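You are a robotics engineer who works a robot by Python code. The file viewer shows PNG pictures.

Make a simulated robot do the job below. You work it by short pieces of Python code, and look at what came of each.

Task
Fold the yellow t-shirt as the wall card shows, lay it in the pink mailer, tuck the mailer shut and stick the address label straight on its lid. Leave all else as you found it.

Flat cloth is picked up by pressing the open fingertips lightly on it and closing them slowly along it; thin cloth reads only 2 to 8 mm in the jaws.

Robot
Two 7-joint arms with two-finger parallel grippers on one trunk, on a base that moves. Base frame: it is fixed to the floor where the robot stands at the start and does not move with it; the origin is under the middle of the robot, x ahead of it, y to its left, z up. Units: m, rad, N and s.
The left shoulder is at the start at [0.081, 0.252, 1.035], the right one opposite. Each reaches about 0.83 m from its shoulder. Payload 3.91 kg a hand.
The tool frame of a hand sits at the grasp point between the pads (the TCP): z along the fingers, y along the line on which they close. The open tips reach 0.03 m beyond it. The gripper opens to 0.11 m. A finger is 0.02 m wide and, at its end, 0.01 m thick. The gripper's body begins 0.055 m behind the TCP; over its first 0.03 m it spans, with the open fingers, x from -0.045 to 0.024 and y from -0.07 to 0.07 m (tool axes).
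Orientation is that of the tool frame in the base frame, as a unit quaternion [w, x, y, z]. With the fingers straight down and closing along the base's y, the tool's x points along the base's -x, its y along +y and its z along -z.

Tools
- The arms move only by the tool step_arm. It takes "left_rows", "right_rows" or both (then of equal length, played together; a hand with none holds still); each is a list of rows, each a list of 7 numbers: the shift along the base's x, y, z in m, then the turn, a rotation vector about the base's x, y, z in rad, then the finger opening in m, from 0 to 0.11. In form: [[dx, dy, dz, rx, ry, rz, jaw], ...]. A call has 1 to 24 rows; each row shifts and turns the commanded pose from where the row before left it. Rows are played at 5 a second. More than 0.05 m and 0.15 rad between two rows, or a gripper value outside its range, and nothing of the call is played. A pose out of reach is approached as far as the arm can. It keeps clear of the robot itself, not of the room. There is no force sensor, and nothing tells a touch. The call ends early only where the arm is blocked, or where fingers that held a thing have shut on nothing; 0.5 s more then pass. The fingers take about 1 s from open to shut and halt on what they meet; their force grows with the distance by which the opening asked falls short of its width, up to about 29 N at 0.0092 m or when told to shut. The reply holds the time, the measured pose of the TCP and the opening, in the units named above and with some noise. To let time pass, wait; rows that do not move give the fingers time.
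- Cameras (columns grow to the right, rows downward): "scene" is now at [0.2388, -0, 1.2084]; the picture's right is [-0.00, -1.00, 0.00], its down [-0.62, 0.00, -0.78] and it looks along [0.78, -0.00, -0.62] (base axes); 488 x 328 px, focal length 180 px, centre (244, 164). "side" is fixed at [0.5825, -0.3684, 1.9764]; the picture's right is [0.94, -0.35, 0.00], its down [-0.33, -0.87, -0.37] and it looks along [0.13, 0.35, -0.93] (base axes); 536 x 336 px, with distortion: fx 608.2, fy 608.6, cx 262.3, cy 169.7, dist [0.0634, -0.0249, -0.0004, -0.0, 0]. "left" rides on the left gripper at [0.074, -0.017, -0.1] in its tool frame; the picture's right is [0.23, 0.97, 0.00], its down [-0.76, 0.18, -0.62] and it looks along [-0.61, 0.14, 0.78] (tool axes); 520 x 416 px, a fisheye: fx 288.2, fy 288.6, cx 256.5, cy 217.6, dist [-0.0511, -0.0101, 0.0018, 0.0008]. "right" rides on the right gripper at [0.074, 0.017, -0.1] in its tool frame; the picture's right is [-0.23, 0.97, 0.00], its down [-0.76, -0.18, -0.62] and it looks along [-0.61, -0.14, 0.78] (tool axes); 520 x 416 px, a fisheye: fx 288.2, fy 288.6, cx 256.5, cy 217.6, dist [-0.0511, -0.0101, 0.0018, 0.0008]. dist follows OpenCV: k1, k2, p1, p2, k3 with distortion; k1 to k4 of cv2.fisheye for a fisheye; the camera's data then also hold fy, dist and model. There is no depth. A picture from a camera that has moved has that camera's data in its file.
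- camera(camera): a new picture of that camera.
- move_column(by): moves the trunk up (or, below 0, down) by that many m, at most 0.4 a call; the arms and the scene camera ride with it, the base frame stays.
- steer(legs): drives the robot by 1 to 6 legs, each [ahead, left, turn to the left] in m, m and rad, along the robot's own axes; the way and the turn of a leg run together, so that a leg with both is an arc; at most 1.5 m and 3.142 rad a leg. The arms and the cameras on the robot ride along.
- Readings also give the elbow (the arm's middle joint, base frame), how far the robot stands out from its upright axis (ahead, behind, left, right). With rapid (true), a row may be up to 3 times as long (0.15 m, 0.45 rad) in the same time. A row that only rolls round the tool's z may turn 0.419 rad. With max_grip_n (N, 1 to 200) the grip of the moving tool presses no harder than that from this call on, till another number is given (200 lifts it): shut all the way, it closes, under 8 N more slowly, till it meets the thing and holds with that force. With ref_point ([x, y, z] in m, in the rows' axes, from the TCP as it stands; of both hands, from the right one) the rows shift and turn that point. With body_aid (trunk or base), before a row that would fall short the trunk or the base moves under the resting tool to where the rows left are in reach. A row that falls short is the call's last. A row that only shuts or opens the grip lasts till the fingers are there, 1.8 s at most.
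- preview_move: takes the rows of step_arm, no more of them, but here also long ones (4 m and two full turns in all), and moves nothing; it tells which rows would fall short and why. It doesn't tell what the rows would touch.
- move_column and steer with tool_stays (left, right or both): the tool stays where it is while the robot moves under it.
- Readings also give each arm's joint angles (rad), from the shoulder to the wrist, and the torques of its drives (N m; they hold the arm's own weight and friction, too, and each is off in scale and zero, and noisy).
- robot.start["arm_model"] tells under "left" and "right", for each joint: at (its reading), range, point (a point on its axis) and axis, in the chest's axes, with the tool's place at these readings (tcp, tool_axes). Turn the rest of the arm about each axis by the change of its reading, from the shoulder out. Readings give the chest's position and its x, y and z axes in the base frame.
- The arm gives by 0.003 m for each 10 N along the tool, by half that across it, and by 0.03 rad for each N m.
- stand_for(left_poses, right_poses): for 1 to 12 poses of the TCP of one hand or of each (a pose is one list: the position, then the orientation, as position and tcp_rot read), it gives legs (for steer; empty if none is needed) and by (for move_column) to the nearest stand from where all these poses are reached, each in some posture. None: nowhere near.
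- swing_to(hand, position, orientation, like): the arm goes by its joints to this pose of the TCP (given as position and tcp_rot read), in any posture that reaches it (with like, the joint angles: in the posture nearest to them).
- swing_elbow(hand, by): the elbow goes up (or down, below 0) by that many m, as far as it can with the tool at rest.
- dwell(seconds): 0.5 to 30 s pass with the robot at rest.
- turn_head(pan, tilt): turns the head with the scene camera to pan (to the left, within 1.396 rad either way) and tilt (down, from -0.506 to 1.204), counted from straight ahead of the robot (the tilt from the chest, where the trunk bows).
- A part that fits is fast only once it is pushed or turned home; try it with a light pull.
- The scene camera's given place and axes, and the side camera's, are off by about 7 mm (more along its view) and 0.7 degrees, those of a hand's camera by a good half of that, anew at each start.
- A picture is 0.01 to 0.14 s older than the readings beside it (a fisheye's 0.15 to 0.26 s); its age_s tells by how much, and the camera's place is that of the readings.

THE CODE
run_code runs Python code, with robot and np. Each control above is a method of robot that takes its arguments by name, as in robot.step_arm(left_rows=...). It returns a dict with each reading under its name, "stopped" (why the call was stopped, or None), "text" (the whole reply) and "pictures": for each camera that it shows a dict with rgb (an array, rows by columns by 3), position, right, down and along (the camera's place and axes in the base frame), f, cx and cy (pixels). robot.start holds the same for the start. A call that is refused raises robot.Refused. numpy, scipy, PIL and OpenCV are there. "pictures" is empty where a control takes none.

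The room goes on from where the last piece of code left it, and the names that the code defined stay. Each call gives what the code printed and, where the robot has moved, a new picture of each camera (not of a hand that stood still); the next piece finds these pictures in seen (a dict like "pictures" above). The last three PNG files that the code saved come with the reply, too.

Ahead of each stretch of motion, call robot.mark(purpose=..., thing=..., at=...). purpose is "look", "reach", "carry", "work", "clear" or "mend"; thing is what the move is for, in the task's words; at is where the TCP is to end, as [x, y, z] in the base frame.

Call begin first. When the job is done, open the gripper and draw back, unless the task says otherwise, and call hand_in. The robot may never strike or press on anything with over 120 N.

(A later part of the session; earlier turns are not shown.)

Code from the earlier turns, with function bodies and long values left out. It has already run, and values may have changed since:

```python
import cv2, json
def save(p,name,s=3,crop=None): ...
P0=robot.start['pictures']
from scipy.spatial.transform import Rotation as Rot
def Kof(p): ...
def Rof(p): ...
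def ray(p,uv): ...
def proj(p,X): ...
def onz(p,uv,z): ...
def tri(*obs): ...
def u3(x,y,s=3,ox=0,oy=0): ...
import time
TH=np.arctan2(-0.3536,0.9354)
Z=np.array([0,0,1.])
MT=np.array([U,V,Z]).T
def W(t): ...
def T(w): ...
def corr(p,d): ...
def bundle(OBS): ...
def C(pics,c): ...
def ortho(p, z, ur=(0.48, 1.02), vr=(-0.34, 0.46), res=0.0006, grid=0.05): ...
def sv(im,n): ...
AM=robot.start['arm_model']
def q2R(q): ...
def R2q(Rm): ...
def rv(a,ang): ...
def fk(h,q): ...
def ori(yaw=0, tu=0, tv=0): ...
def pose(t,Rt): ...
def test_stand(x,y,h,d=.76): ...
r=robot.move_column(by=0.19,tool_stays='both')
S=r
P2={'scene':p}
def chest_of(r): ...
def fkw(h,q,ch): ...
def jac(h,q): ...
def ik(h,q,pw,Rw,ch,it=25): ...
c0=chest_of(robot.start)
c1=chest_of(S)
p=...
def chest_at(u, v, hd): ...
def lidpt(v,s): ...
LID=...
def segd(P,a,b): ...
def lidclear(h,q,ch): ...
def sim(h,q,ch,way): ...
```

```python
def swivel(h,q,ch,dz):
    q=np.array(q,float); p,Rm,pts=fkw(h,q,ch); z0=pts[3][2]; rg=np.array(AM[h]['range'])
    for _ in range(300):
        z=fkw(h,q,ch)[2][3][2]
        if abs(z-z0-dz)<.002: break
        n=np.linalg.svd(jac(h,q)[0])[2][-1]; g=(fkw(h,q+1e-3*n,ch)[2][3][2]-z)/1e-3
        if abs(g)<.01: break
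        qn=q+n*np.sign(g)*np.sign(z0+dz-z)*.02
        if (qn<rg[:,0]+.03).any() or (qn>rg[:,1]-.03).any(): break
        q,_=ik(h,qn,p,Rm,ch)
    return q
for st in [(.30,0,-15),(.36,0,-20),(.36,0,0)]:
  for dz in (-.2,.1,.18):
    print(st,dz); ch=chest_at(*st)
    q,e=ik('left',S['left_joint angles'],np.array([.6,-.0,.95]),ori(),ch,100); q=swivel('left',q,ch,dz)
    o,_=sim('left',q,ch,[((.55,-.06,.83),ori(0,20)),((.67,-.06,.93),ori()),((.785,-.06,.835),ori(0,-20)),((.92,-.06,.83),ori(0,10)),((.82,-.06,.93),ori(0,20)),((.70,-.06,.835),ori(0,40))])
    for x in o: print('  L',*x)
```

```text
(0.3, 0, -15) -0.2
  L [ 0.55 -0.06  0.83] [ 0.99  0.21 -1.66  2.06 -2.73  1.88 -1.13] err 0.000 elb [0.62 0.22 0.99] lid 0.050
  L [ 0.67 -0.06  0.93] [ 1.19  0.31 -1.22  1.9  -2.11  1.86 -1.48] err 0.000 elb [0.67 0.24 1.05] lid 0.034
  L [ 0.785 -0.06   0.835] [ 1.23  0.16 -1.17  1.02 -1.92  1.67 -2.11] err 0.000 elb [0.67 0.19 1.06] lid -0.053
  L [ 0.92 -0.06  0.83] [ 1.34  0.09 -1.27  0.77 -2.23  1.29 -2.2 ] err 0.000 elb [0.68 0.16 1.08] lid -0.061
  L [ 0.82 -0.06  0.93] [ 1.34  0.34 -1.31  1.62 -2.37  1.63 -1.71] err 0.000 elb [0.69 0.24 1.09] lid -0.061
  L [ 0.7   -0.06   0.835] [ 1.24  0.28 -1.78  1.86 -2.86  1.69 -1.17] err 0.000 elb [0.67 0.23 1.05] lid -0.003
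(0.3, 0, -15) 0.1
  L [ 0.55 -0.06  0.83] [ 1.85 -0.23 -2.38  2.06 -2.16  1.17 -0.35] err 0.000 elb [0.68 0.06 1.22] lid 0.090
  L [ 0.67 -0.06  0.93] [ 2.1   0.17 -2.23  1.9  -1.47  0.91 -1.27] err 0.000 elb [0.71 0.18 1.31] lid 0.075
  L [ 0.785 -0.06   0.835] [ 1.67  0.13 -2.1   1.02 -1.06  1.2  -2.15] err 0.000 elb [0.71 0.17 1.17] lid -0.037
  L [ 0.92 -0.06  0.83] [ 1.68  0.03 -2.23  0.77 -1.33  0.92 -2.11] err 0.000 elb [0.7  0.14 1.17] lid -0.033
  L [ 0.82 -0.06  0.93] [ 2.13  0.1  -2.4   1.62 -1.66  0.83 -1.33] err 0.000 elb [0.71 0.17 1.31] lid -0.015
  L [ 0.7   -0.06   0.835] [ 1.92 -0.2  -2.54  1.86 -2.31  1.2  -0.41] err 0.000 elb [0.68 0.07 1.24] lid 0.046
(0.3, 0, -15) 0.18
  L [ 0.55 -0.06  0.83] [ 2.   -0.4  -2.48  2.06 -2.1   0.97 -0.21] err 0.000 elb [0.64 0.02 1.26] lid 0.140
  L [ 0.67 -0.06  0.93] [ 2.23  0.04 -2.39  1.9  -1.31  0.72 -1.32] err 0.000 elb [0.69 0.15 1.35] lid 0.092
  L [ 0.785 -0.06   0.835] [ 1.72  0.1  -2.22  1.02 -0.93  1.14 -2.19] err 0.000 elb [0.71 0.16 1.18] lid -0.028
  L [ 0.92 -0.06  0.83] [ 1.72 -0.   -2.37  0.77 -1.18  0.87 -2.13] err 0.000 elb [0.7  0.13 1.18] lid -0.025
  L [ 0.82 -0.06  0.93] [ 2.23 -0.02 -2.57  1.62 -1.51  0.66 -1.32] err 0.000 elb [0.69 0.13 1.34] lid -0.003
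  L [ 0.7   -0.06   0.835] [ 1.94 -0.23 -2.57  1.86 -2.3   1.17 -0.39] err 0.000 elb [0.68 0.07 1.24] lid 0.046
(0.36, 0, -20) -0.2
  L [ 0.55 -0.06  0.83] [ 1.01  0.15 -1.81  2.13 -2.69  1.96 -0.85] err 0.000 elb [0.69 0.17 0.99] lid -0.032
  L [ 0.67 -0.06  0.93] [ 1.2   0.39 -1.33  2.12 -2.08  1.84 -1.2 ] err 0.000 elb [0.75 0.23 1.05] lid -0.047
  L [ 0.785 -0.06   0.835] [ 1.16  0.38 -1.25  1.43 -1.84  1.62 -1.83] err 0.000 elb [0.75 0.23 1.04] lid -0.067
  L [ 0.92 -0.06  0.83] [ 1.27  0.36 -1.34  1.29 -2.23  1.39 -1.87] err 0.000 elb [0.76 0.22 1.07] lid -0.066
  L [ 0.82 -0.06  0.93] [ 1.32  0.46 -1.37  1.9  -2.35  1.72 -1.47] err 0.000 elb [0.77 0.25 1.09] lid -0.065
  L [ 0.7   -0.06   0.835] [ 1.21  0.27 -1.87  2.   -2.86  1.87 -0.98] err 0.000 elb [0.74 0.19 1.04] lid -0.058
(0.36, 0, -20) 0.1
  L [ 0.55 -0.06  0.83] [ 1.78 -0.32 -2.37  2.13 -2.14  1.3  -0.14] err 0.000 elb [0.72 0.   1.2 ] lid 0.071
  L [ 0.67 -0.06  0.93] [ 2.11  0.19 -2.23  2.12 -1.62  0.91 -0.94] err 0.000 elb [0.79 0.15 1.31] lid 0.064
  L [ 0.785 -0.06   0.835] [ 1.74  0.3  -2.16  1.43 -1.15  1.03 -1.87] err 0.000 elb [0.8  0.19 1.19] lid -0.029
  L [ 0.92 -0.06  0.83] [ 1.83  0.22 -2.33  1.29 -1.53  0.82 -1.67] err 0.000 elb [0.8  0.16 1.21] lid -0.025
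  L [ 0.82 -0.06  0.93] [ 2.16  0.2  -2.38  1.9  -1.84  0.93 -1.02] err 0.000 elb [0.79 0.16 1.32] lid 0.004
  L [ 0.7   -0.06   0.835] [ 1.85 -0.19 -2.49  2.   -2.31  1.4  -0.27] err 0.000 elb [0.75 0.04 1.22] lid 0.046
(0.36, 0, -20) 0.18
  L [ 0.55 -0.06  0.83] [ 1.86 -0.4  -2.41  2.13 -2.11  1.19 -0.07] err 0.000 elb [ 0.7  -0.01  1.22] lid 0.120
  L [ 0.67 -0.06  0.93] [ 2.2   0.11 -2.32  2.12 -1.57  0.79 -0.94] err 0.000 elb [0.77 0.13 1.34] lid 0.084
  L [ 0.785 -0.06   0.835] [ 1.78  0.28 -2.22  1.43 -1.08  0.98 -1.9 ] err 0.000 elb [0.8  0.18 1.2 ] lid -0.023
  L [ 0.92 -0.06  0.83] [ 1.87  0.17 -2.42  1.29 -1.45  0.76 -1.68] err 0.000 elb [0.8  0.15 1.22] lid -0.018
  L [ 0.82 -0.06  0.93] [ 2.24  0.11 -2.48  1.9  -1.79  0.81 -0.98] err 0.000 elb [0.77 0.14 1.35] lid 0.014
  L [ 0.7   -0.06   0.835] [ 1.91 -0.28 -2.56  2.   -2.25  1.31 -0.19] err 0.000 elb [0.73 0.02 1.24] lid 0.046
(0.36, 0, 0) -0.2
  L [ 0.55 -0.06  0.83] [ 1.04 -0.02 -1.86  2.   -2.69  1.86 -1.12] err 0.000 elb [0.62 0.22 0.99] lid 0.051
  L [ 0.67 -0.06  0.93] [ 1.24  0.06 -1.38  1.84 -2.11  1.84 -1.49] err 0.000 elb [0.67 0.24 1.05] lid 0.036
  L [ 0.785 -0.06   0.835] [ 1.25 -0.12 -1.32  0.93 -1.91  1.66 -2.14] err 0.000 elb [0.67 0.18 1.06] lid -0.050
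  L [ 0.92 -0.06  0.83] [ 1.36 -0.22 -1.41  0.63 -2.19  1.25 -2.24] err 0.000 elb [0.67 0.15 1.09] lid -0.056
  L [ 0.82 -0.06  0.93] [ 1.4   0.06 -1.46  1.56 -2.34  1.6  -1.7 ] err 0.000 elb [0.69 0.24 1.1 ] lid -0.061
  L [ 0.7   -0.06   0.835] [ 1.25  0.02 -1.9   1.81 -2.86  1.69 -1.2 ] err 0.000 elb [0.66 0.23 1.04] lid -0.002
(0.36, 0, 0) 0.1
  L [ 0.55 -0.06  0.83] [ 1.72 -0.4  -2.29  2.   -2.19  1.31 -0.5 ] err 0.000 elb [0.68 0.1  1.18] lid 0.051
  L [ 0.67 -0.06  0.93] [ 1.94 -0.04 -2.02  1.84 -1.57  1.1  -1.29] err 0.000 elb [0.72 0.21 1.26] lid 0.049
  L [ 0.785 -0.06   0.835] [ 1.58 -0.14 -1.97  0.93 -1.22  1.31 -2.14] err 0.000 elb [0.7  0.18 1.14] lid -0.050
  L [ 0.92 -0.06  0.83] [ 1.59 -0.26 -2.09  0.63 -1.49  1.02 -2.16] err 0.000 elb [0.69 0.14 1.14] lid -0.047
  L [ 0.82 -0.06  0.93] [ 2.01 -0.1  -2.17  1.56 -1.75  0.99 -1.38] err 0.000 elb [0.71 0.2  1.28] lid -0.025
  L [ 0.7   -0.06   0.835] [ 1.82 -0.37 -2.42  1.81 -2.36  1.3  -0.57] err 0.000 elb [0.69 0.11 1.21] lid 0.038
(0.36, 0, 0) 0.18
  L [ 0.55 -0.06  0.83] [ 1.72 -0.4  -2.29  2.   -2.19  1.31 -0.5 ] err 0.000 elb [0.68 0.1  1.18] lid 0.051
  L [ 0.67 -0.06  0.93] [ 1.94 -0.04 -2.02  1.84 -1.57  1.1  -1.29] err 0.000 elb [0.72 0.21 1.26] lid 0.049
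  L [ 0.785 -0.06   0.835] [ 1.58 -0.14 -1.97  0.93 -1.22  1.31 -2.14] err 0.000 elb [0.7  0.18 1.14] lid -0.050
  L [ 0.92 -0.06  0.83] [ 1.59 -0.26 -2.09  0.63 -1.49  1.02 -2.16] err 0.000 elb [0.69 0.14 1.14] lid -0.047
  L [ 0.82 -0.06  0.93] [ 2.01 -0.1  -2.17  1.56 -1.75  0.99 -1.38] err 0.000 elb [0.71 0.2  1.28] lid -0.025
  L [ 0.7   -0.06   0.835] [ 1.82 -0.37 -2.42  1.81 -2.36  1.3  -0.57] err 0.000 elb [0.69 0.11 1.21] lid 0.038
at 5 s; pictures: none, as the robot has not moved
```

```python
P2['side']=seen['side']
def draw(p,segs,s=3,col=(255,0,0),im=None,crop=None):
    ox,oy=(crop[0],crop[1]) if crop else (0,0)
    if im is None:
        im=p['rgb'] if crop is None else p['rgb'][crop[1]:crop[3],crop[0]:crop[2]]
        im=cv2.resize(im,None,fx=s,fy=s,interpolation=cv2.INTER_CUBIC).copy()
    for sg in segs:
        sg=np.array(sg,float).reshape(-1,3)
        if len(sg)>1: sg=np.concatenate([np.linspace(a,b,12) for a,b in zip(sg[:-1],sg[1:])])
        uv=(np.atleast_2d(proj(p,sg))-[ox,oy]+.5)*s-.5
        if len(uv)==1: cv2.circle(im,tuple(np.round(uv[0]).astype(int).tolist()),3,col,1)
        else: cv2.polylines(im,[np.round(uv).astype(np.int32)],False,col,1)
    return im
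def circ(c,ax,r,n=24):
    ax=ax/np.linalg.norm(ax); a=np.cross(ax,[.3,.5,.8]); a/=np.linalg.norm(a); b=np.cross(ax,a)
    return [c+r*(a*np.cos(t)+b*np.sin(t)) for t in np.linspace(0,2*np.pi,n+1)]
segs=[]
for h in('left','right'):
    p,Rm,pts=fkw(h,S[h+'_joint angles'],c1); el,wr=pts[3],pts[5]
    segs+=[[el,wr,p]]+[circ(el+a*(wr-el),wr-el,.06) for a in(.3,.6)]+[circ(wr,wr-el,.04)]
sv(draw(C(P2,'scene'),segs),'a.png')
segs=[]
p,Rm,pts=fkw('left',robot.start['left_joint angles'],c0); el,wr=pts[3],pts[5]
segs+=[[el,wr,p]]+[circ(el+a*(wr-el),wr-el,.06) for a in(.3,.6)]+[circ(wr,wr-el,.04)]
sv(draw(C(P0,'side'),segs),'b.png')
for n,a,b,c in [('flapR tip',(925,291),(884,205),(956,640)),('flapL tip',(613,258),(632,153),(929,232))]:
    X,e=tri((C(P0,'scene'),u3(*a)),(C(P2,'scene'),u3(*b))); print(n,T(X),e)
for n,a,b in [('lid top R',(872,256),(843,174)),('lid top L',(658,236),(669,146)),('tuck top R',(850,185),(828,112)),('tuck top L',(680,174),(688,91))]:
    X,e=tri((C(P0,'scene'),u3(*a)),(C(P2,'scene'),u3(*b))); print(n,T(X),e)
```

```text
flapR tip [0.7494 0.0878 1.0387] [array([-0., -0.]), array([0., 0.])]
flapL tip [0.7646 0.4223 1.0312] [array([ 0.4, -0.1]), array([-0.3,  0.1])]
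lid top R [0.7478 0.1404 1.0645] [array([-0.2, -0.1]), array([0.2, 0.1])]
lid top L [0.7305 0.3481 1.0674] [array([-0.3,  0. ]), array([ 0.2, -0. ])]
tuck top R [0.7608 0.17   1.1175] [array([-0.1, -0. ]), array([0.1, 0. ])]
tuck top L [0.7497 0.3288 1.1191] [array([ 0., -0.]), array([ 0., -0.])]
at 5 s; pictures: a.png, b.png
```

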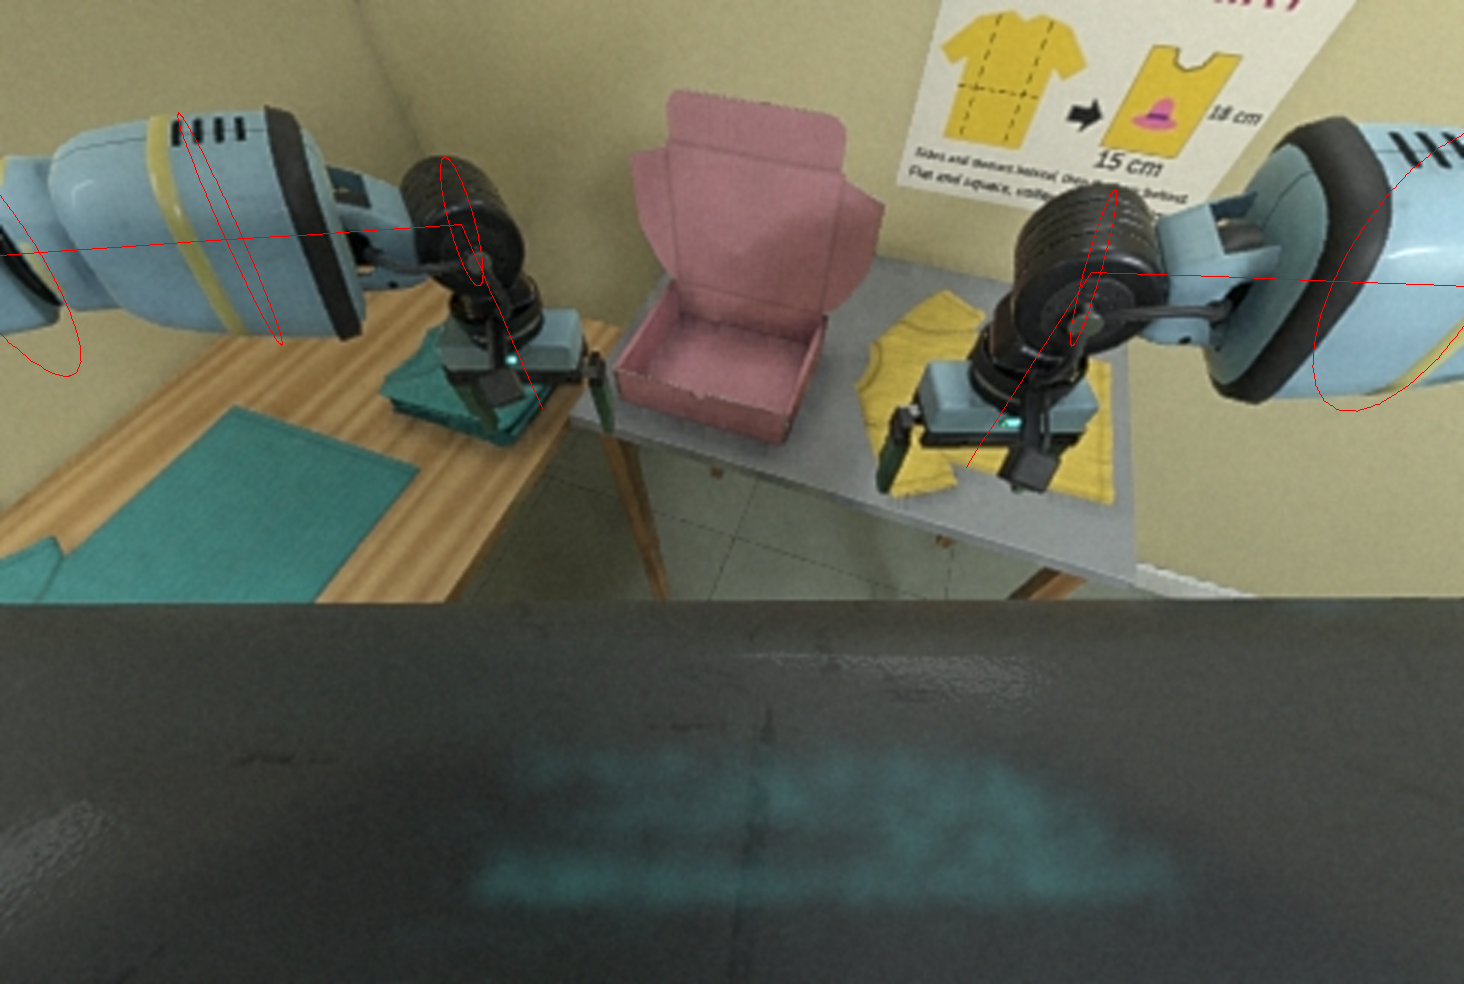

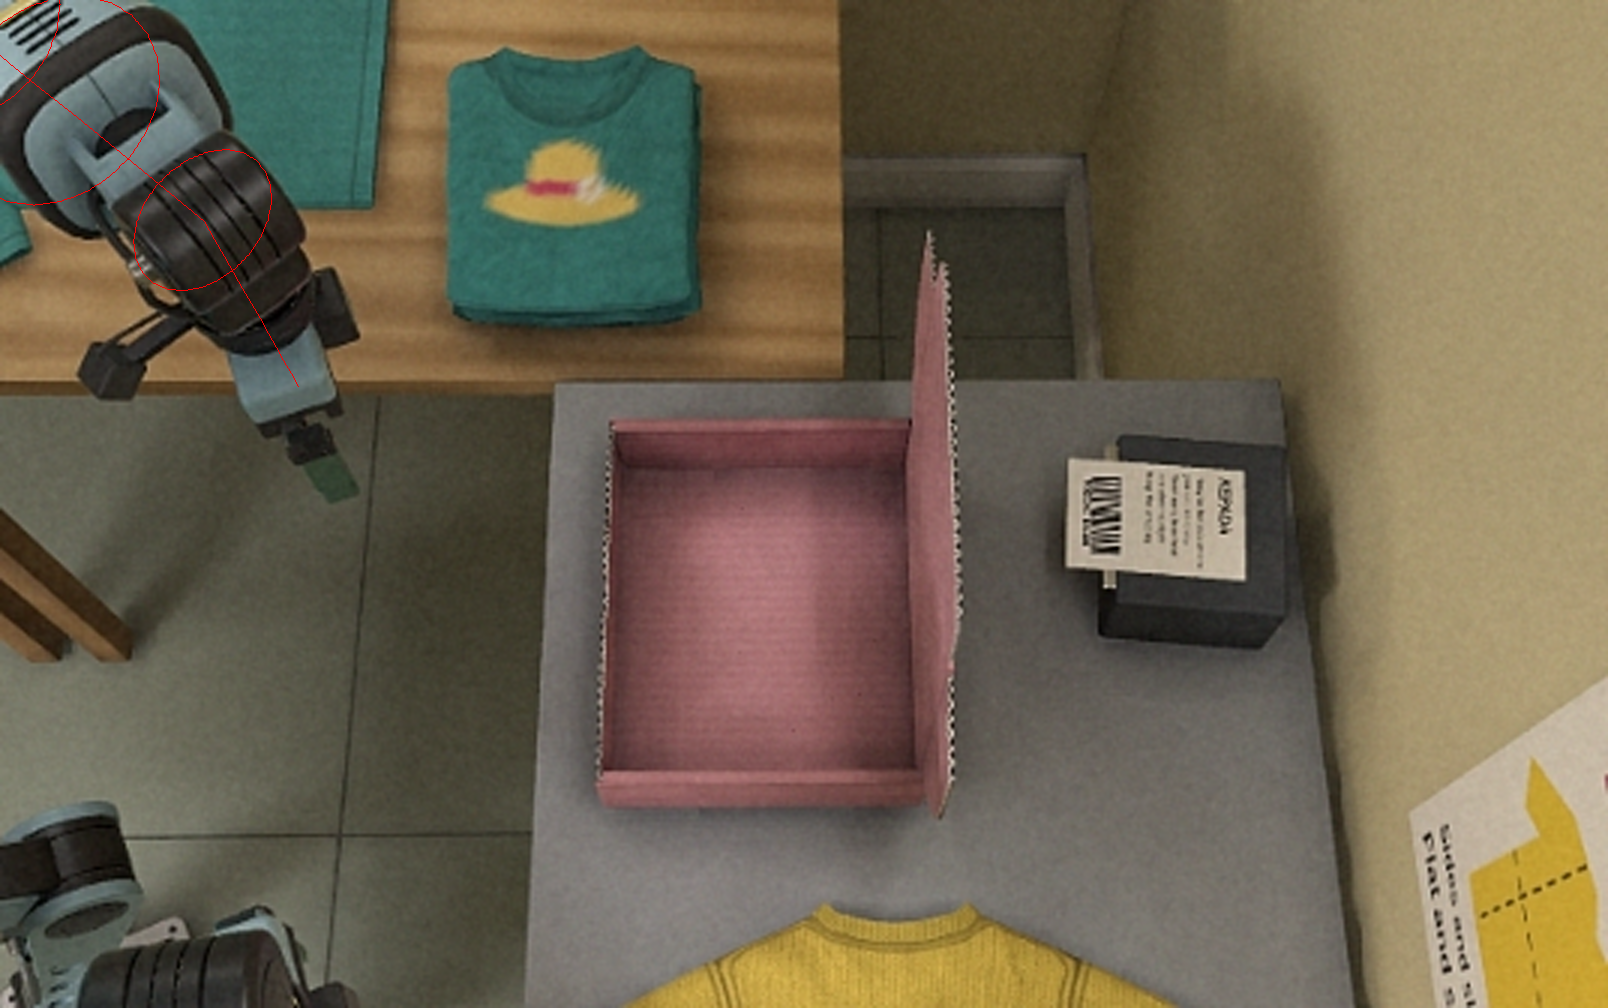

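```python
def lidpt(v,s): return np.array([.755+s*np.sin(.06),v,.865+s*np.cos(.06)])
LID=np.array([lidpt(v,s) for v in np.arange(.137,.37,.02) for s in np.arange(0,.261,.02)]+[lidpt(v,s) for v in(.078,.1,.12) for s in np.arange(.08,.185,.02)]+[lidpt(.1,.04)])
def lidclear(h,q,ch):
    p,Rm,pts=fkw(h,q,ch); el,wr=pts[3],pts[5]
    return min(segd(LID,pts[1],el)-.065,segd(LID,el,el+.68*(wr-el))-.068,segd(LID,el,wr)-.045,segd(LID,wr,wr+Rm[:,2]*.07)-.055,segd(LID,p-Rm[:,2]*.08+Rm[:,1]*.05,p-Rm[:,2]*.08-Rm[:,1]*.05)-.035)
def sim2(h,q,ch,way,step=.05):
    p,Rm,_=fkw(h,q,ch); cl=9; em=0; rg=np.array(AM[h]['range']); mg=9
    for t,Rt in way:
        t=np.array(t,float); w=Rot.from_matrix(Rt@Rm.T).as_rotvec(); n=int(np.linalg.norm(t-p)/step+np.linalg.norm(w)/.3)+1
        for a in np.linspace(0,1,n+1)[1:]:
            q,e=ik(h,q,p+(t-p)*a,Rot.from_rotvec(w*a).as_matrix()@Rm,ch); cl=min(cl,lidclear(h,q,ch)); em=max(em,e); mg=min(mg,(q-rg[:,0]).min(),(rg[:,1]-q).min())
        p,Rm=t,Rt
    return cl,em,mg,q
t0=time.time()
for st in [(.36,-.005,-20),(.42,-.005,-20),(.42,-.005,-35),(.42,-.005,-50),(.25,-.2,0),(.22,-.15,-10)]:
  ch=chest_at(*st)
  for tv in (0,20):
    for dz in (0.05,.12):
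      for tu0 in (0,25):
        q,e=ik('left',S['left_joint angles'],np.array([st[0]+.35,-.05,.95]),ori(),ch,100); q=swivel('left',q,ch,dz)
        q=sim2('left',q,ch,[((.915,-.08,.9),ori(0,tu0,tv))])[3]
        cl,em,mg,q=sim2('left',q,ch,[((.915,-.08,.83),ori(0,tu0,tv)),((.82,-.08,.92),ori(0,20,tv)),((.71,-.08,.835),ori(0,35,tv))])
        if em<.002: print(st,tv,dz,tu0,'clear %.3f err %.3f margin %.2f'%(cl,em,mg))
print(time.time()-t0)
```

```text
(0.36, -0.005, -20) 0 0.05 0 clear -0.017 err 0.000 margin 0.18
(0.36, -0.005, -20) 0 0.05 25 clear -0.008 err 0.000 margin 0.21
(0.36, -0.005, -20) 0 0.12 0 clear 0.003 err 0.000 margin 0.00
(0.36, -0.005, -20) 0 0.12 25 clear 0.032 err 0.000 margin 0.00
(0.36, -0.005, -20) 20 0.05 0 clear -0.002 err 0.000 margin 0.12
(0.36, -0.005, -20) 20 0.05 25 clear 0.015 err 0.000 margin 0.16
(0.36, -0.005, -20) 20 0.12 0 clear 0.018 err 0.000 margin 0.00
(0.36, -0.005, -20) 20 0.12 25 clear 0.050 err 0.000 margin 0.00
(0.42, -0.005, -20) 0 0.05 0 clear 0.012 err 0.000 margin 0.19
(0.42, -0.005, -20) 0 0.05 25 clear 0.025 err 0.000 margin 0.21
(0.42, -0.005, -20) 0 0.12 0 clear 0.038 err 0.000 margin 0.00
(0.42, -0.005, -20) 0 0.12 25 clear 0.059 err 0.000 margin 0.00
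(0.42, -0.005, -20) 20 0.05 0 clear 0.004 err 0.000 margin 0.02
(0.42, -0.005, -20) 20 0.05 25 clear 0.025 err 0.000 margin 0.06
(0.42, -0.005, -20) 20 0.12 0 clear 0.028 err 0.000 margin 0.00
(0.42, -0.005, -20) 20 0.12 25 clear 0.055 err 0.000 margin 0.00
(0.42, -0.005, -35) 0 0.05 0 clear 0.032 err 0.000 margin 0.20
(0.42, -0.005, -35) 0 0.05 25 clear 0.030 err 0.000 margin 0.20
(0.42, -0.005, -35) 0 0.12 0 clear 0.055 err 0.000 margin 0.00
(0.42, -0.005, -35) 0 0.12 25 clear 0.054 err 0.000 margin 0.00
(0.42, -0.005, -35) 20 0.05 0 clear 0.028 err 0.000 margin 0.15
(0.42, -0.005, -35) 20 0.05 25 clear 0.037 err 0.000 margin 0.16
(0.42, -0.005, -35) 20 0.12 0 clear 0.049 err 0.001 margin 0.00
(0.42, -0.005, -35) 20 0.12 25 clear 0.057 err 0.000 margin 0.00
(0.42, -0.005, -50) 0 0.05 0 clear 0.024 err 0.000 margin 0.09
(0.42, -0.005, -50) 0 0.05 25 clear 0.021 err 0.000 margin 0.09
(0.42, -0.005, -50) 0 0.12 0 clear 0.024 err 0.000 margin 0.09
(0.42, -0.005, -50) 0 0.12 25 clear 0.021 err 0.000 margin 0.09
(0.42, -0.005, -50) 20 0.05 0 clear 0.025 err 0.000 margin 0.22
(0.42, -0.005, -50) 20 0.05 25 clear 0.027 err 0.000 margin 0.18
(0.42, -0.005, -50) 20 0.12 0 clear 0.025 err 0.000 margin 0.22
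(0.42, -0.005, -50) 20 0.12 25 clear 0.027 err 0.000 margin 0.18
(0.25, -0.2, 0) 0 0.05 25 clear 0.037 err 0.000 margin 0.23
(0.25, -0.2, 0) 0 0.12 25 clear 0.044 err 0.000 margin 0.03
(0.25, -0.2, 0) 20 0.05 25 clear 0.088 err 0.000 margin 0.12
(0.25, -0.2, 0) 20 0.12 25 clear 0.100 err 0.000 margin 0.00
(0.22, -0.15, -10) 0 0.05 25 clear 0.028 err 0.000 margin 0.24
(0.22, -0.15, -10) 0 0.12 25 clear 0.036 err 0.000 margin 0.00
(0.22, -0.15, -10) 20 0.05 25 clear 0.081 err 0.000 margin 0.11
(0.22, -0.15, -10) 20 0.12 25 clear 0.092 err 0.000 margin 0.00
3.110069990158081
at 5 s; pictures: none, as the robot has not moved
```

```python
from scipy.interpolate import PchipInterpolator
HANDS=('left','right'); CMD={}
def sync(r,hs=HANDS,jaw=True):
    for h in hs:
        j=CMD[h][2] if h in CMD else r[h+'_finger_gap']
        CMD[h]=[T(r[h+'_position']),MT.T@q2R(r[h+'_tcp_rot']),j]
sync(S)
def chestT(r): c=chest_of(r); return T(c[0]),MT.T@c[1]
def make(h,way,n,ease=True,knots=None):
    # way: list of (pos,R,jaw), None keeps the last; smooth path through them in n rows (table frame)
    P=[CMD[h][0]];Rs=[CMD[h][1]];J=[CMD[h][2]]
    for p,Rt,j in way:
        P.append(P[-1] if p is None else np.array(p,float)); Rs.append(Rs[-1] if Rt is None else Rt); J.append(J[-1] if j is None else j)
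    P=np.array(P); Wv=[Rot.from_matrix(b@a.T).as_rotvec() for a,b in zip(Rs[:-1],Rs[1:])]
    if knots is None:
        d=np.array([max(np.linalg.norm(b-a),np.linalg.norm(w)/3,1e-3) for a,b,w in zip(P[:-1],P[1:],Wv)]); k=np.r_[0,np.cumsum(d)]/d.sum()
    else: k=np.r_[0,knots]
    t=np.arange(1,n+1)/n
    s=t-.6*np.sin(2*np.pi*t)/(2*np.pi) if ease else t
    pos=PchipInterpolator(k,P)(s); out=[]
    for si,pi in zip(s,pos):
        i=min(np.searchsorted(k,si,'right')-1,len(Wv)-1); a=(si-k[i])/(k[i+1]-k[i])
        out.append([pi,Rot.from_rotvec(Wv[i]*a).as_matrix()@Rs[i],J[i]+(J[i+1]-J[i])*a])
    return out
def torows(h,tr):
    p,Rm,_=CMD[h]; rows=[]
    for a,b,j in tr:
        rows.append([float(x) for x in np.r_[W(a-p),W(Rot.from_matrix(b@Rm.T).as_rotvec()),np.clip(j,0,.11)]]); p,Rm=a,b
    return rows
def predict(h,tr,q=None,ch=None,show=True):
    q=S[h+'_joint angles'] if q is None else q; ch=chestT(S) if ch is None else ch; rg=np.array(AM[h]['range']); cl=mg=9; em=0; st=0; Q=[]
    for p,Rm,j in tr:
        qn,e=ik(h,q,p,Rm,ch); st=max(st,np.abs(qn-q).max()); q=qn; Q.append(q); em=max(em,e); cl=min(cl,lidclear(h,q,ch)); mg=min(mg,(q-rg[:,0]).min(),(rg[:,1]-q).min())
    if show: print(h,'q',q.round(2),'err %.4f margin %.2f lid %.3f step %.2f'%(em,mg,cl,st),'elbow',fkw(h,q,ch)[2][3].round(2))
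    return Q
def status(r,hs=HANDS):
    if r.get('stopped'): print('STOPPED',r['stopped'])
    for h in hs:
        p=T(r[h+'_position']); Rm=MT.T@q2R(r[h+'_tcp_rot'])
        print(h,p,'off',(1000*(p-CMD[h][0])).round(1),'rot',np.degrees(Rot.from_matrix(Rm@CMD[h][1].T).as_rotvec()).round(1),'gap',r[h+'_finger_gap'],'q',np.round(r[h+'_joint angles'],2),'tau',r[h+'_joint torques'],'elb',T(r[h+'_elbow']).round(2))
LOG=[]
def play(left=None,right=None,dry=False,quiet=False,**kw):
    global S
    trs={h:t for h,t in(('left',left),('right',right)) if t is not None}
    rows={h+'_rows':torows(h,t) for h,t in trs.items()}
    for k,v in rows.items():
        a=np.array(v); m=np.linalg.norm(a[:,:3],axis=1).max(); w=np.linalg.norm(a[:,3:6],axis=1).max()
        assert m<=.05 and w<=.15,(k,m,w)
    if dry:
        for h,t in trs.items(): predict(h,t)
        print(robot.preview_move(**{k:v[:24] for k,v in rows.items()})['text']); return
    n=len(next(iter(rows.values())))
    for i in range(0,n,24):
        r=robot.step_arm(**{k:v[i:i+24] for k,v in rows.items()},**kw); S=r; LOG.append(r)
        for h,t in trs.items(): CMD[h]=list(t[min(i+24,n)-1])
        if r['stopped'] or 'short' in r['text']:
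            print(r['text']); status(r,trs); raise RuntimeError('stopped')
    if not quiet: status(r,trs)
    return r
def stand(r):
    x,y,h=r['robot x, y, heading']; t=T([x,y,0]); return t[0],t[1],np.degrees(h-TH)
def carry(st_from,st_to,p,Rm):
    # pose that rides to (p,Rm) when the robot goes from st_from to st_to
    Rr=rv(Z,np.radians(st_from[2]-st_to[2])); return np.r_[st_from[:2],0]+Rr@(np.array(p,float)-np.r_[st_to[:2],0]),Rr@Rm
A=(.28,0.005,-15); s0=stand(S); print(s0)
pl,Rl=carry(s0,A,(.55,-.05,.94),ori()); pr,Rr=carry(s0,A,(.605,-.262,.94),ori(0,20))
tl=make('left',[(pl,Rl,.042)],10); tr=make('right',[(pr,Rr,.038)],10)
play(tl,tr,dry=True)
ch=chest_at(*A)
for dz in(0,.06,.12):
    q=swivel('left',predict('left',tl,show=False)[-1],ch,dz)
    o,_=sim('left',q,ch,[((.556,-.05,.83),ori()),((.66,-.05,.91),ori()),((.755,-.05,.84),ori()),((.755,-.05,.84),ori(0,15))])
    for x in o: print(dz,*x)
o,_=sim('right',predict('right',tr,show=False)[-1],ch,[((.607,-.262,.83),ori(0,20)),((.66,-.262,.87),ori()),((.715,-.262,.84),ori(0,-35))])
for x in o: print(*x)
```

```text
(np.float64(-0.0013529358600226024), np.float64(-0.001794314509406002), np.float64(20.5930081545914))
left q [ 1.81  0.22 -1.91  2.16 -1.77  1.3  -0.92] err 0.0000 margin 0.36 lid 0.340 step 0.18 elbow [0.23 0.41 1.22]
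right q [ 1.86  0.82 -2.03  2.3  -2.21  1.15 -1.75] err 0.0000 margin 0.21 lid 0.319 step 0.11 elbow [ 0.43 -0.35  1.23]
every row is in reach
0 [ 0.556 -0.05   0.83 ] [ 1.62  0.19 -2.08  1.97 -1.99  1.17 -0.96] err 0.000 elb [0.69 0.19 1.15] lid 0.015
0 [ 0.66 -0.05  0.91] [ 1.81  0.32 -1.96  1.86 -1.7   1.2  -1.31] err 0.000 elb [0.71 0.23 1.22] lid 0.017
0 [ 0.755 -0.05   0.84 ] [ 1.67  0.27 -1.99  1.44 -1.66  1.1  -1.67] err 0.000 elb [0.7  0.22 1.17] lid -0.015
0 [ 0.755 -0.05   0.84 ] [ 1.73  0.25 -2.1   1.6  -1.99  1.07 -1.32] err 0.000 elb [0.7  0.21 1.19] lid -0.007
0.06 [ 0.556 -0.05   0.83 ] [ 1.79  0.08 -2.25  1.97 -1.91  0.97 -0.87] err 0.000 elb [0.69 0.16 1.2 ] lid 0.040
0.06 [ 0.66 -0.05  0.91] [ 1.97  0.23 -2.16  1.86 -1.58  1.   -1.29] err 0.000 elb [0.7  0.21 1.27] lid 0.045
0.06 [ 0.755 -0.05   0.84 ] [ 1.79  0.21 -2.18  1.43 -1.51  0.96 -1.66] err 0.000 elb [0.7 0.2 1.2] lid -0.009
0.06 [ 0.755 -0.05   0.84 ] [ 1.87  0.15 -2.31  1.6  -1.86  0.89 -1.24] err 0.000 elb [0.7  0.18 1.23] lid 0.004
0.12 [ 0.556 -0.05   0.83 ] [ 1.96 -0.08 -2.42  1.97 -1.82  0.73 -0.77] err 0.000 elb [0.68 0.11 1.25] lid 0.087
0.12 [ 0.66 -0.05  0.91] [ 2.13  0.11 -2.35  1.86 -1.42  0.79 -1.31] err 0.000 elb [0.69 0.17 1.31] lid 0.080
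0.12 [ 0.755 -0.05   0.84 ] [ 1.89  0.12 -2.36  1.43 -1.34  0.82 -1.69] err 0.000 elb [0.7  0.17 1.24] lid 0.009
0.12 [ 0.755 -0.05   0.84 ] [ 2.01 -0.01 -2.54  1.6  -1.71  0.68 -1.18] err 0.000 elb [0.69 0.14 1.27] lid 0.028
[ 0.607 -0.262  0.83 ] [ 1.62  0.73 -2.11  2.09 -2.47  1.02 -1.68] err 0.000 elb [ 0.44 -0.51  1.16] lid 0.307
[ 0.66  -0.262  0.87 ] [ 1.78  0.56 -2.05  1.77 -1.71  1.09 -2.15] err 0.000 elb [ 0.49 -0.47  1.21] lid 0.272
[ 0.715 -0.262  0.84 ] [ 1.55  0.05 -2.    0.61 -1.19  1.69 -2.87] err 0.000 elb [ 0.55 -0.32  1.13] lid 0.257
at 5 s; pictures: scene, side
```

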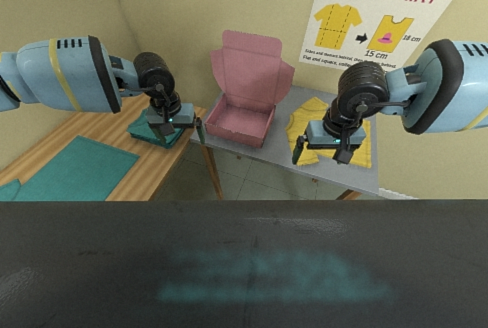

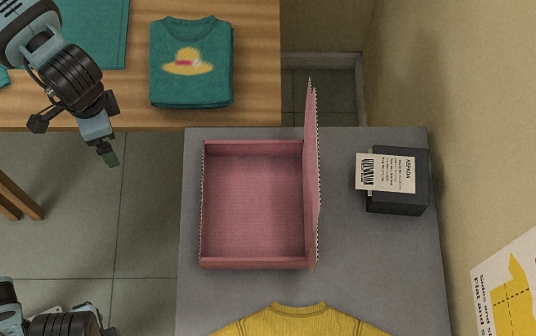

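```python
print(S['time_s'])
for A in [(.24,0,-15),(.28,0,-15),(.28,0,-5),(.32,0,-5),(.32,0,-15),(.34,0,-25),(.36,0,-25),(.38,0,-28)]:
    ch=chest_at(*A)
    pl,Rl=carry(s0,A,(.55,-.056,.94),ori()); pr,Rr=carry(s0,A,(.605,-.262,.94),ori(0,20))
    tl=make('left',[(pl,Rl,.042)],10); tr=make('right',[(pr,Rr,.038)],10)
    ql=predict('left',tl,show=False)[-1]; qr=predict('right',tr,show=False)[-1]
    out=[]
    for dz in(.1,.14):
        q=swivel('left',ql,ch,dz)
        cl,em,mg,q=sim2('left',q,ch,[((.56,-.056,.83),ori()),((.66,-.056,.91),ori()),((.75,-.056,.84),ori(0,10))]); out.append('L %.3f %.3f %.2f'%(cl,em,mg))
    cl,em,mg,q=sim2('right',qr,ch,[((.607,-.262,.83),ori(0,20)),((.66,-.262,.87),ori()),((.715,-.262,.84),ori(0,-30))]); out.append('R %.3f %.2f'%(em,mg))
    print(A,out)
```

```text
4.8
(0.24, 0, -15) ['L 0.037 0.000 0.18', 'L 0.047 0.000 0.03', 'R 0.015 0.03']
(0.28, 0, -15) ['L 0.030 0.000 0.15', 'L 0.045 0.000 0.01', 'R 0.000 0.24']
(0.28, 0, -5) ['L 0.036 0.000 0.22', 'L 0.045 0.000 0.09', 'R 0.000 0.13']
(0.32, 0, -5) ['L 0.027 0.000 0.19', 'L 0.043 0.000 0.06', 'R 0.000 0.05']
(0.32, 0, -15) ['L 0.021 0.000 0.15', 'L 0.044 0.000 0.00', 'R 0.000 0.15']
(0.34, 0, -25) ['L 0.032 0.000 0.06', 'L 0.041 0.000 0.00', 'R 0.000 0.22']
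(0.36, 0, -25) ['L 0.035 0.000 0.07', 'L 0.042 0.000 0.00', 'R 0.000 0.16']
(0.38, 0, -28) ['L 0.039 0.000 0.04', 'L 0.044 0.000 0.00', 'R 0.000 0.14']
at 5 s; pictures: none, as the robot has not moved
```

```python
A=(.28,0.008,-10)
pl,Rl=carry(s0,A,(.54,-.054,.95),ori()); pr,Rr=carry(s0,A,(.59,-.262,.95),ori(0,20))
robot.mark(purpose='reach',thing='near sleeve and hem corner of the yellow t-shirt',at=list(W([.556,-.054,.83])))
play(make('left',[(pl,Rl,.042)],9),make('right',[(pr,Rr,.038)],9))
S=robot.swing_elbow(hand='left',by=.12); status(S)
def drive(to,**kw):
    global S
    f=stand(S); w=np.radians(to[2]-f[2]); d=(rv(Z,-np.radians(f[2]))@np.array([to[0]-f[0],to[1]-f[1],0]))[:2]
    if abs(w)>1e-4: d=np.linalg.solve(np.array([[np.sin(w),-(1-np.cos(w))],[1-np.cos(w),np.sin(w)]])/w,d)
    S=robot.steer(legs=[[float(d[0]),float(d[1]),float(w)]],**kw); sync(S); print('stand',np.round(stand(S),4),S['stopped']); status(S); return S
r=drive(A); print(r['text'])
```

```text
Traceback (most recent call last):
  File "code17", line 5, in <module>
    play(make('left',[(pl,Rl,.042)],9),make('right',[(pr,Rr,.038)],9))
    ~~~~^^^^^^^^^^^^^^^^^^^^^^^^^^^^^^^^^^^^^^^^^^^^^^^^^^^^^^^^^^^^^^
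  File "code15", line 49, in play
    assert m<=.05 and w<=.15,(k,m,w)
           ^^^^^^^^^^^^^^^^^
AssertionError: ('left_rows', np.float64(0.05106492889320749), np.float64(0.029436675582880135))
at 5 s; pictures: none, as the robot has not moved
```

```python
play(make('left',[(pl,Rl,.042)],10),make('right',[(pr,Rr,.038)],10))
S=robot.swing_elbow(hand='left',by=.12); status(S)
def drive(to,**kw):
    global S
    f=stand(S); w=np.radians(to[2]-f[2]); d=(rv(Z,-np.radians(f[2]))@np.array([to[0]-f[0],to[1]-f[1],0]))[:2]
    if abs(w)>1e-4: d=np.linalg.solve(np.array([[np.sin(w),-(1-np.cos(w))],[1-np.cos(w),np.sin(w)]])/w,d)
    S=robot.steer(legs=[[float(d[0]),float(d[1]),float(w)]],**kw); sync(S); print('stand',np.round(stand(S),4),S['stopped']); status(S); return S
r=drive(A); print(r['text'])
```

```text
left [0.2535 0.077  0.9508] off [-0.5 -0.1  0.8] rot [ 0.1  0.  -0.1] gap 0.042 q [ 1.81  0.12 -1.87  2.1  -1.73  1.32 -0.97] tau [13.69, -0.2, 7.29, -0.96, 0.2, -0.27, -0.09] elb [0.24 0.37 1.22]
right [ 0.4029 -0.0755  0.9504] off [0.  0.9 0.4] rot [-0.  -0.  -0.5] gap 0.0384 q [ 1.86  0.97 -2.05  2.43 -2.26  1.21 -1.69] tau [15.34, 2.23, 2.81, 0.97, -0.32, -0.11, 0.07] elb [ 0.4  -0.39  1.23]
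left [0.254  0.0777 0.951 ] off [0.  0.6 1. ] rot [ 0.2 -0.1 -0.1] gap 0.042 q [ 2.2  -0.07 -2.17  2.1  -1.51  0.86 -0.95] tau [12.93, 2.42, 5.95, -2.25, 0.1, -0.13, -0.1] elb [0.24 0.31 1.34]
right [ 0.403  -0.0754  0.9504] off [0.1 1.1 0.4] rot [-0.2  0.1 -0.5] gap 0.0384 q [ 1.86  0.97 -2.05  2.43 -2.25  1.21 -1.69] tau [16.02, 2.8, 3.03, 1.53, -0.39, -0.05, 0.05] elb [ 0.4  -0.39  1.23]
stand [  0.2832   0.0103 -10.3467] None
left [ 0.542  -0.0547  0.9513] off [0. 0. 0.] rot [0. 0. 0.] gap 0.042 q [ 2.2  -0.07 -2.17  2.1  -1.51  0.86 -0.95] tau [13.53, 2.18, 5.44, -2.58, 0.14, -0.23, -0.09] elb [0.66 0.15 1.34]
right [ 0.5909 -0.2628  0.9509] off [0. 0. 0.] rot [0. 0. 0.] gap 0.0384 q [ 1.86  0.97 -2.05  2.43 -2.25  1.21 -1.69] tau [15.41, 2.39, 2.94, 1.22, -0.41, -0.14, 0.11] elb [ 0.43 -0.54  1.23]
time_s: 11.3
left_position: [0.4876, -0.2428, 0.9513]
left_tcp_rot: [0.002, 0.184, 0.983, 0.0]
left_finger_gap: 0.042
left_joint angles: [2.201, -0.066, -2.168, 2.101, -1.506, 0.857, -0.946]
left_joint torques: [13.53, 2.18, 5.44, -2.58, 0.14, -0.23, -0.09]
left_elbow: [0.6659, -0.0911, 1.3408]
right_position: [0.4598, -0.4548, 0.9509]
right_tcp_rot: [0.17, 0.184, 0.968, -0.033]
right_finger_gap: 0.0384
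right_joint angles: [1.864, 0.97, -2.046, 2.428, -2.251, 1.21, -1.689]
right_joint torques: [15.41, 2.39, 2.94, 1.22, -0.41, -0.14, 0.11]
right_elbow: [0.209, -0.653, 1.229]
trunk travel left (down, up): [-0.486, 0.029]
robot x, y, heading: [0.2686, -0.0905, -0.542]
stands out: [0.41, 0.28, 0.31, 0.58]
chest position: [0.2757, -0.0952, 1.2374]
chest axes: [[0.8318, -0.5, -0.2412], [0.5152, 0.8571, 0.0], [0.2067, -0.1243, 0.9705]]
head pan, tilt: [0.0, 1.002]
at 11 s; pictures: scene, right, left, side
```

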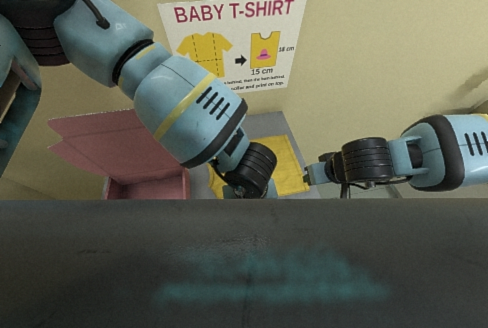

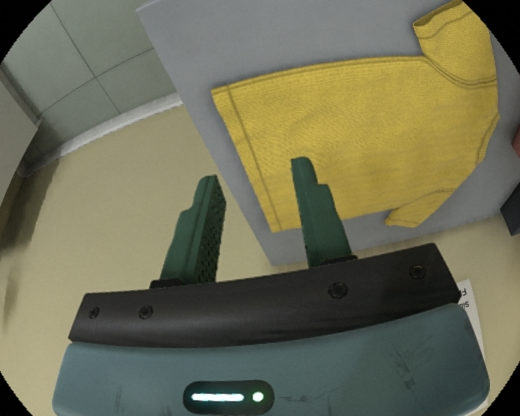

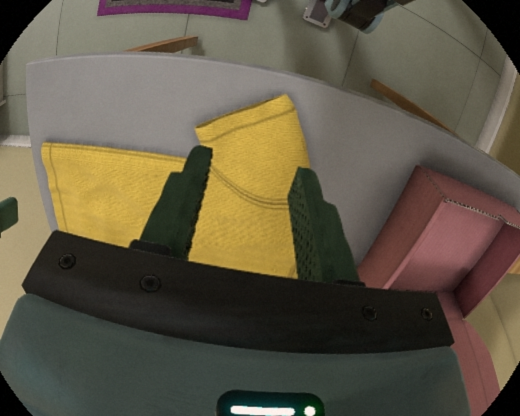

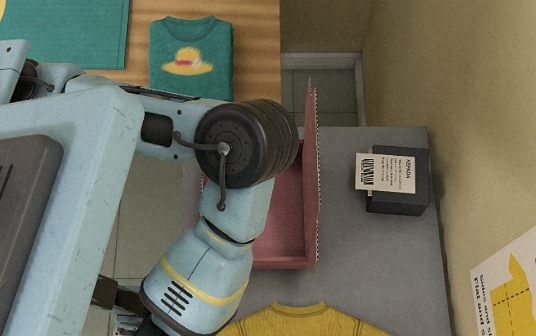

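```python
P3=dict(seen); S3=S
save(P3['left'],'a.png',3); save(P3['right'],'b.png',3)
for c in('left','right'): print(c,T(P3[c]['position']))
```

```text
left [ 0.4679 -0.072   1.0513]
right [ 0.4873 -0.2442  1.0197]
at 11 s; pictures: a.png, b.png
```

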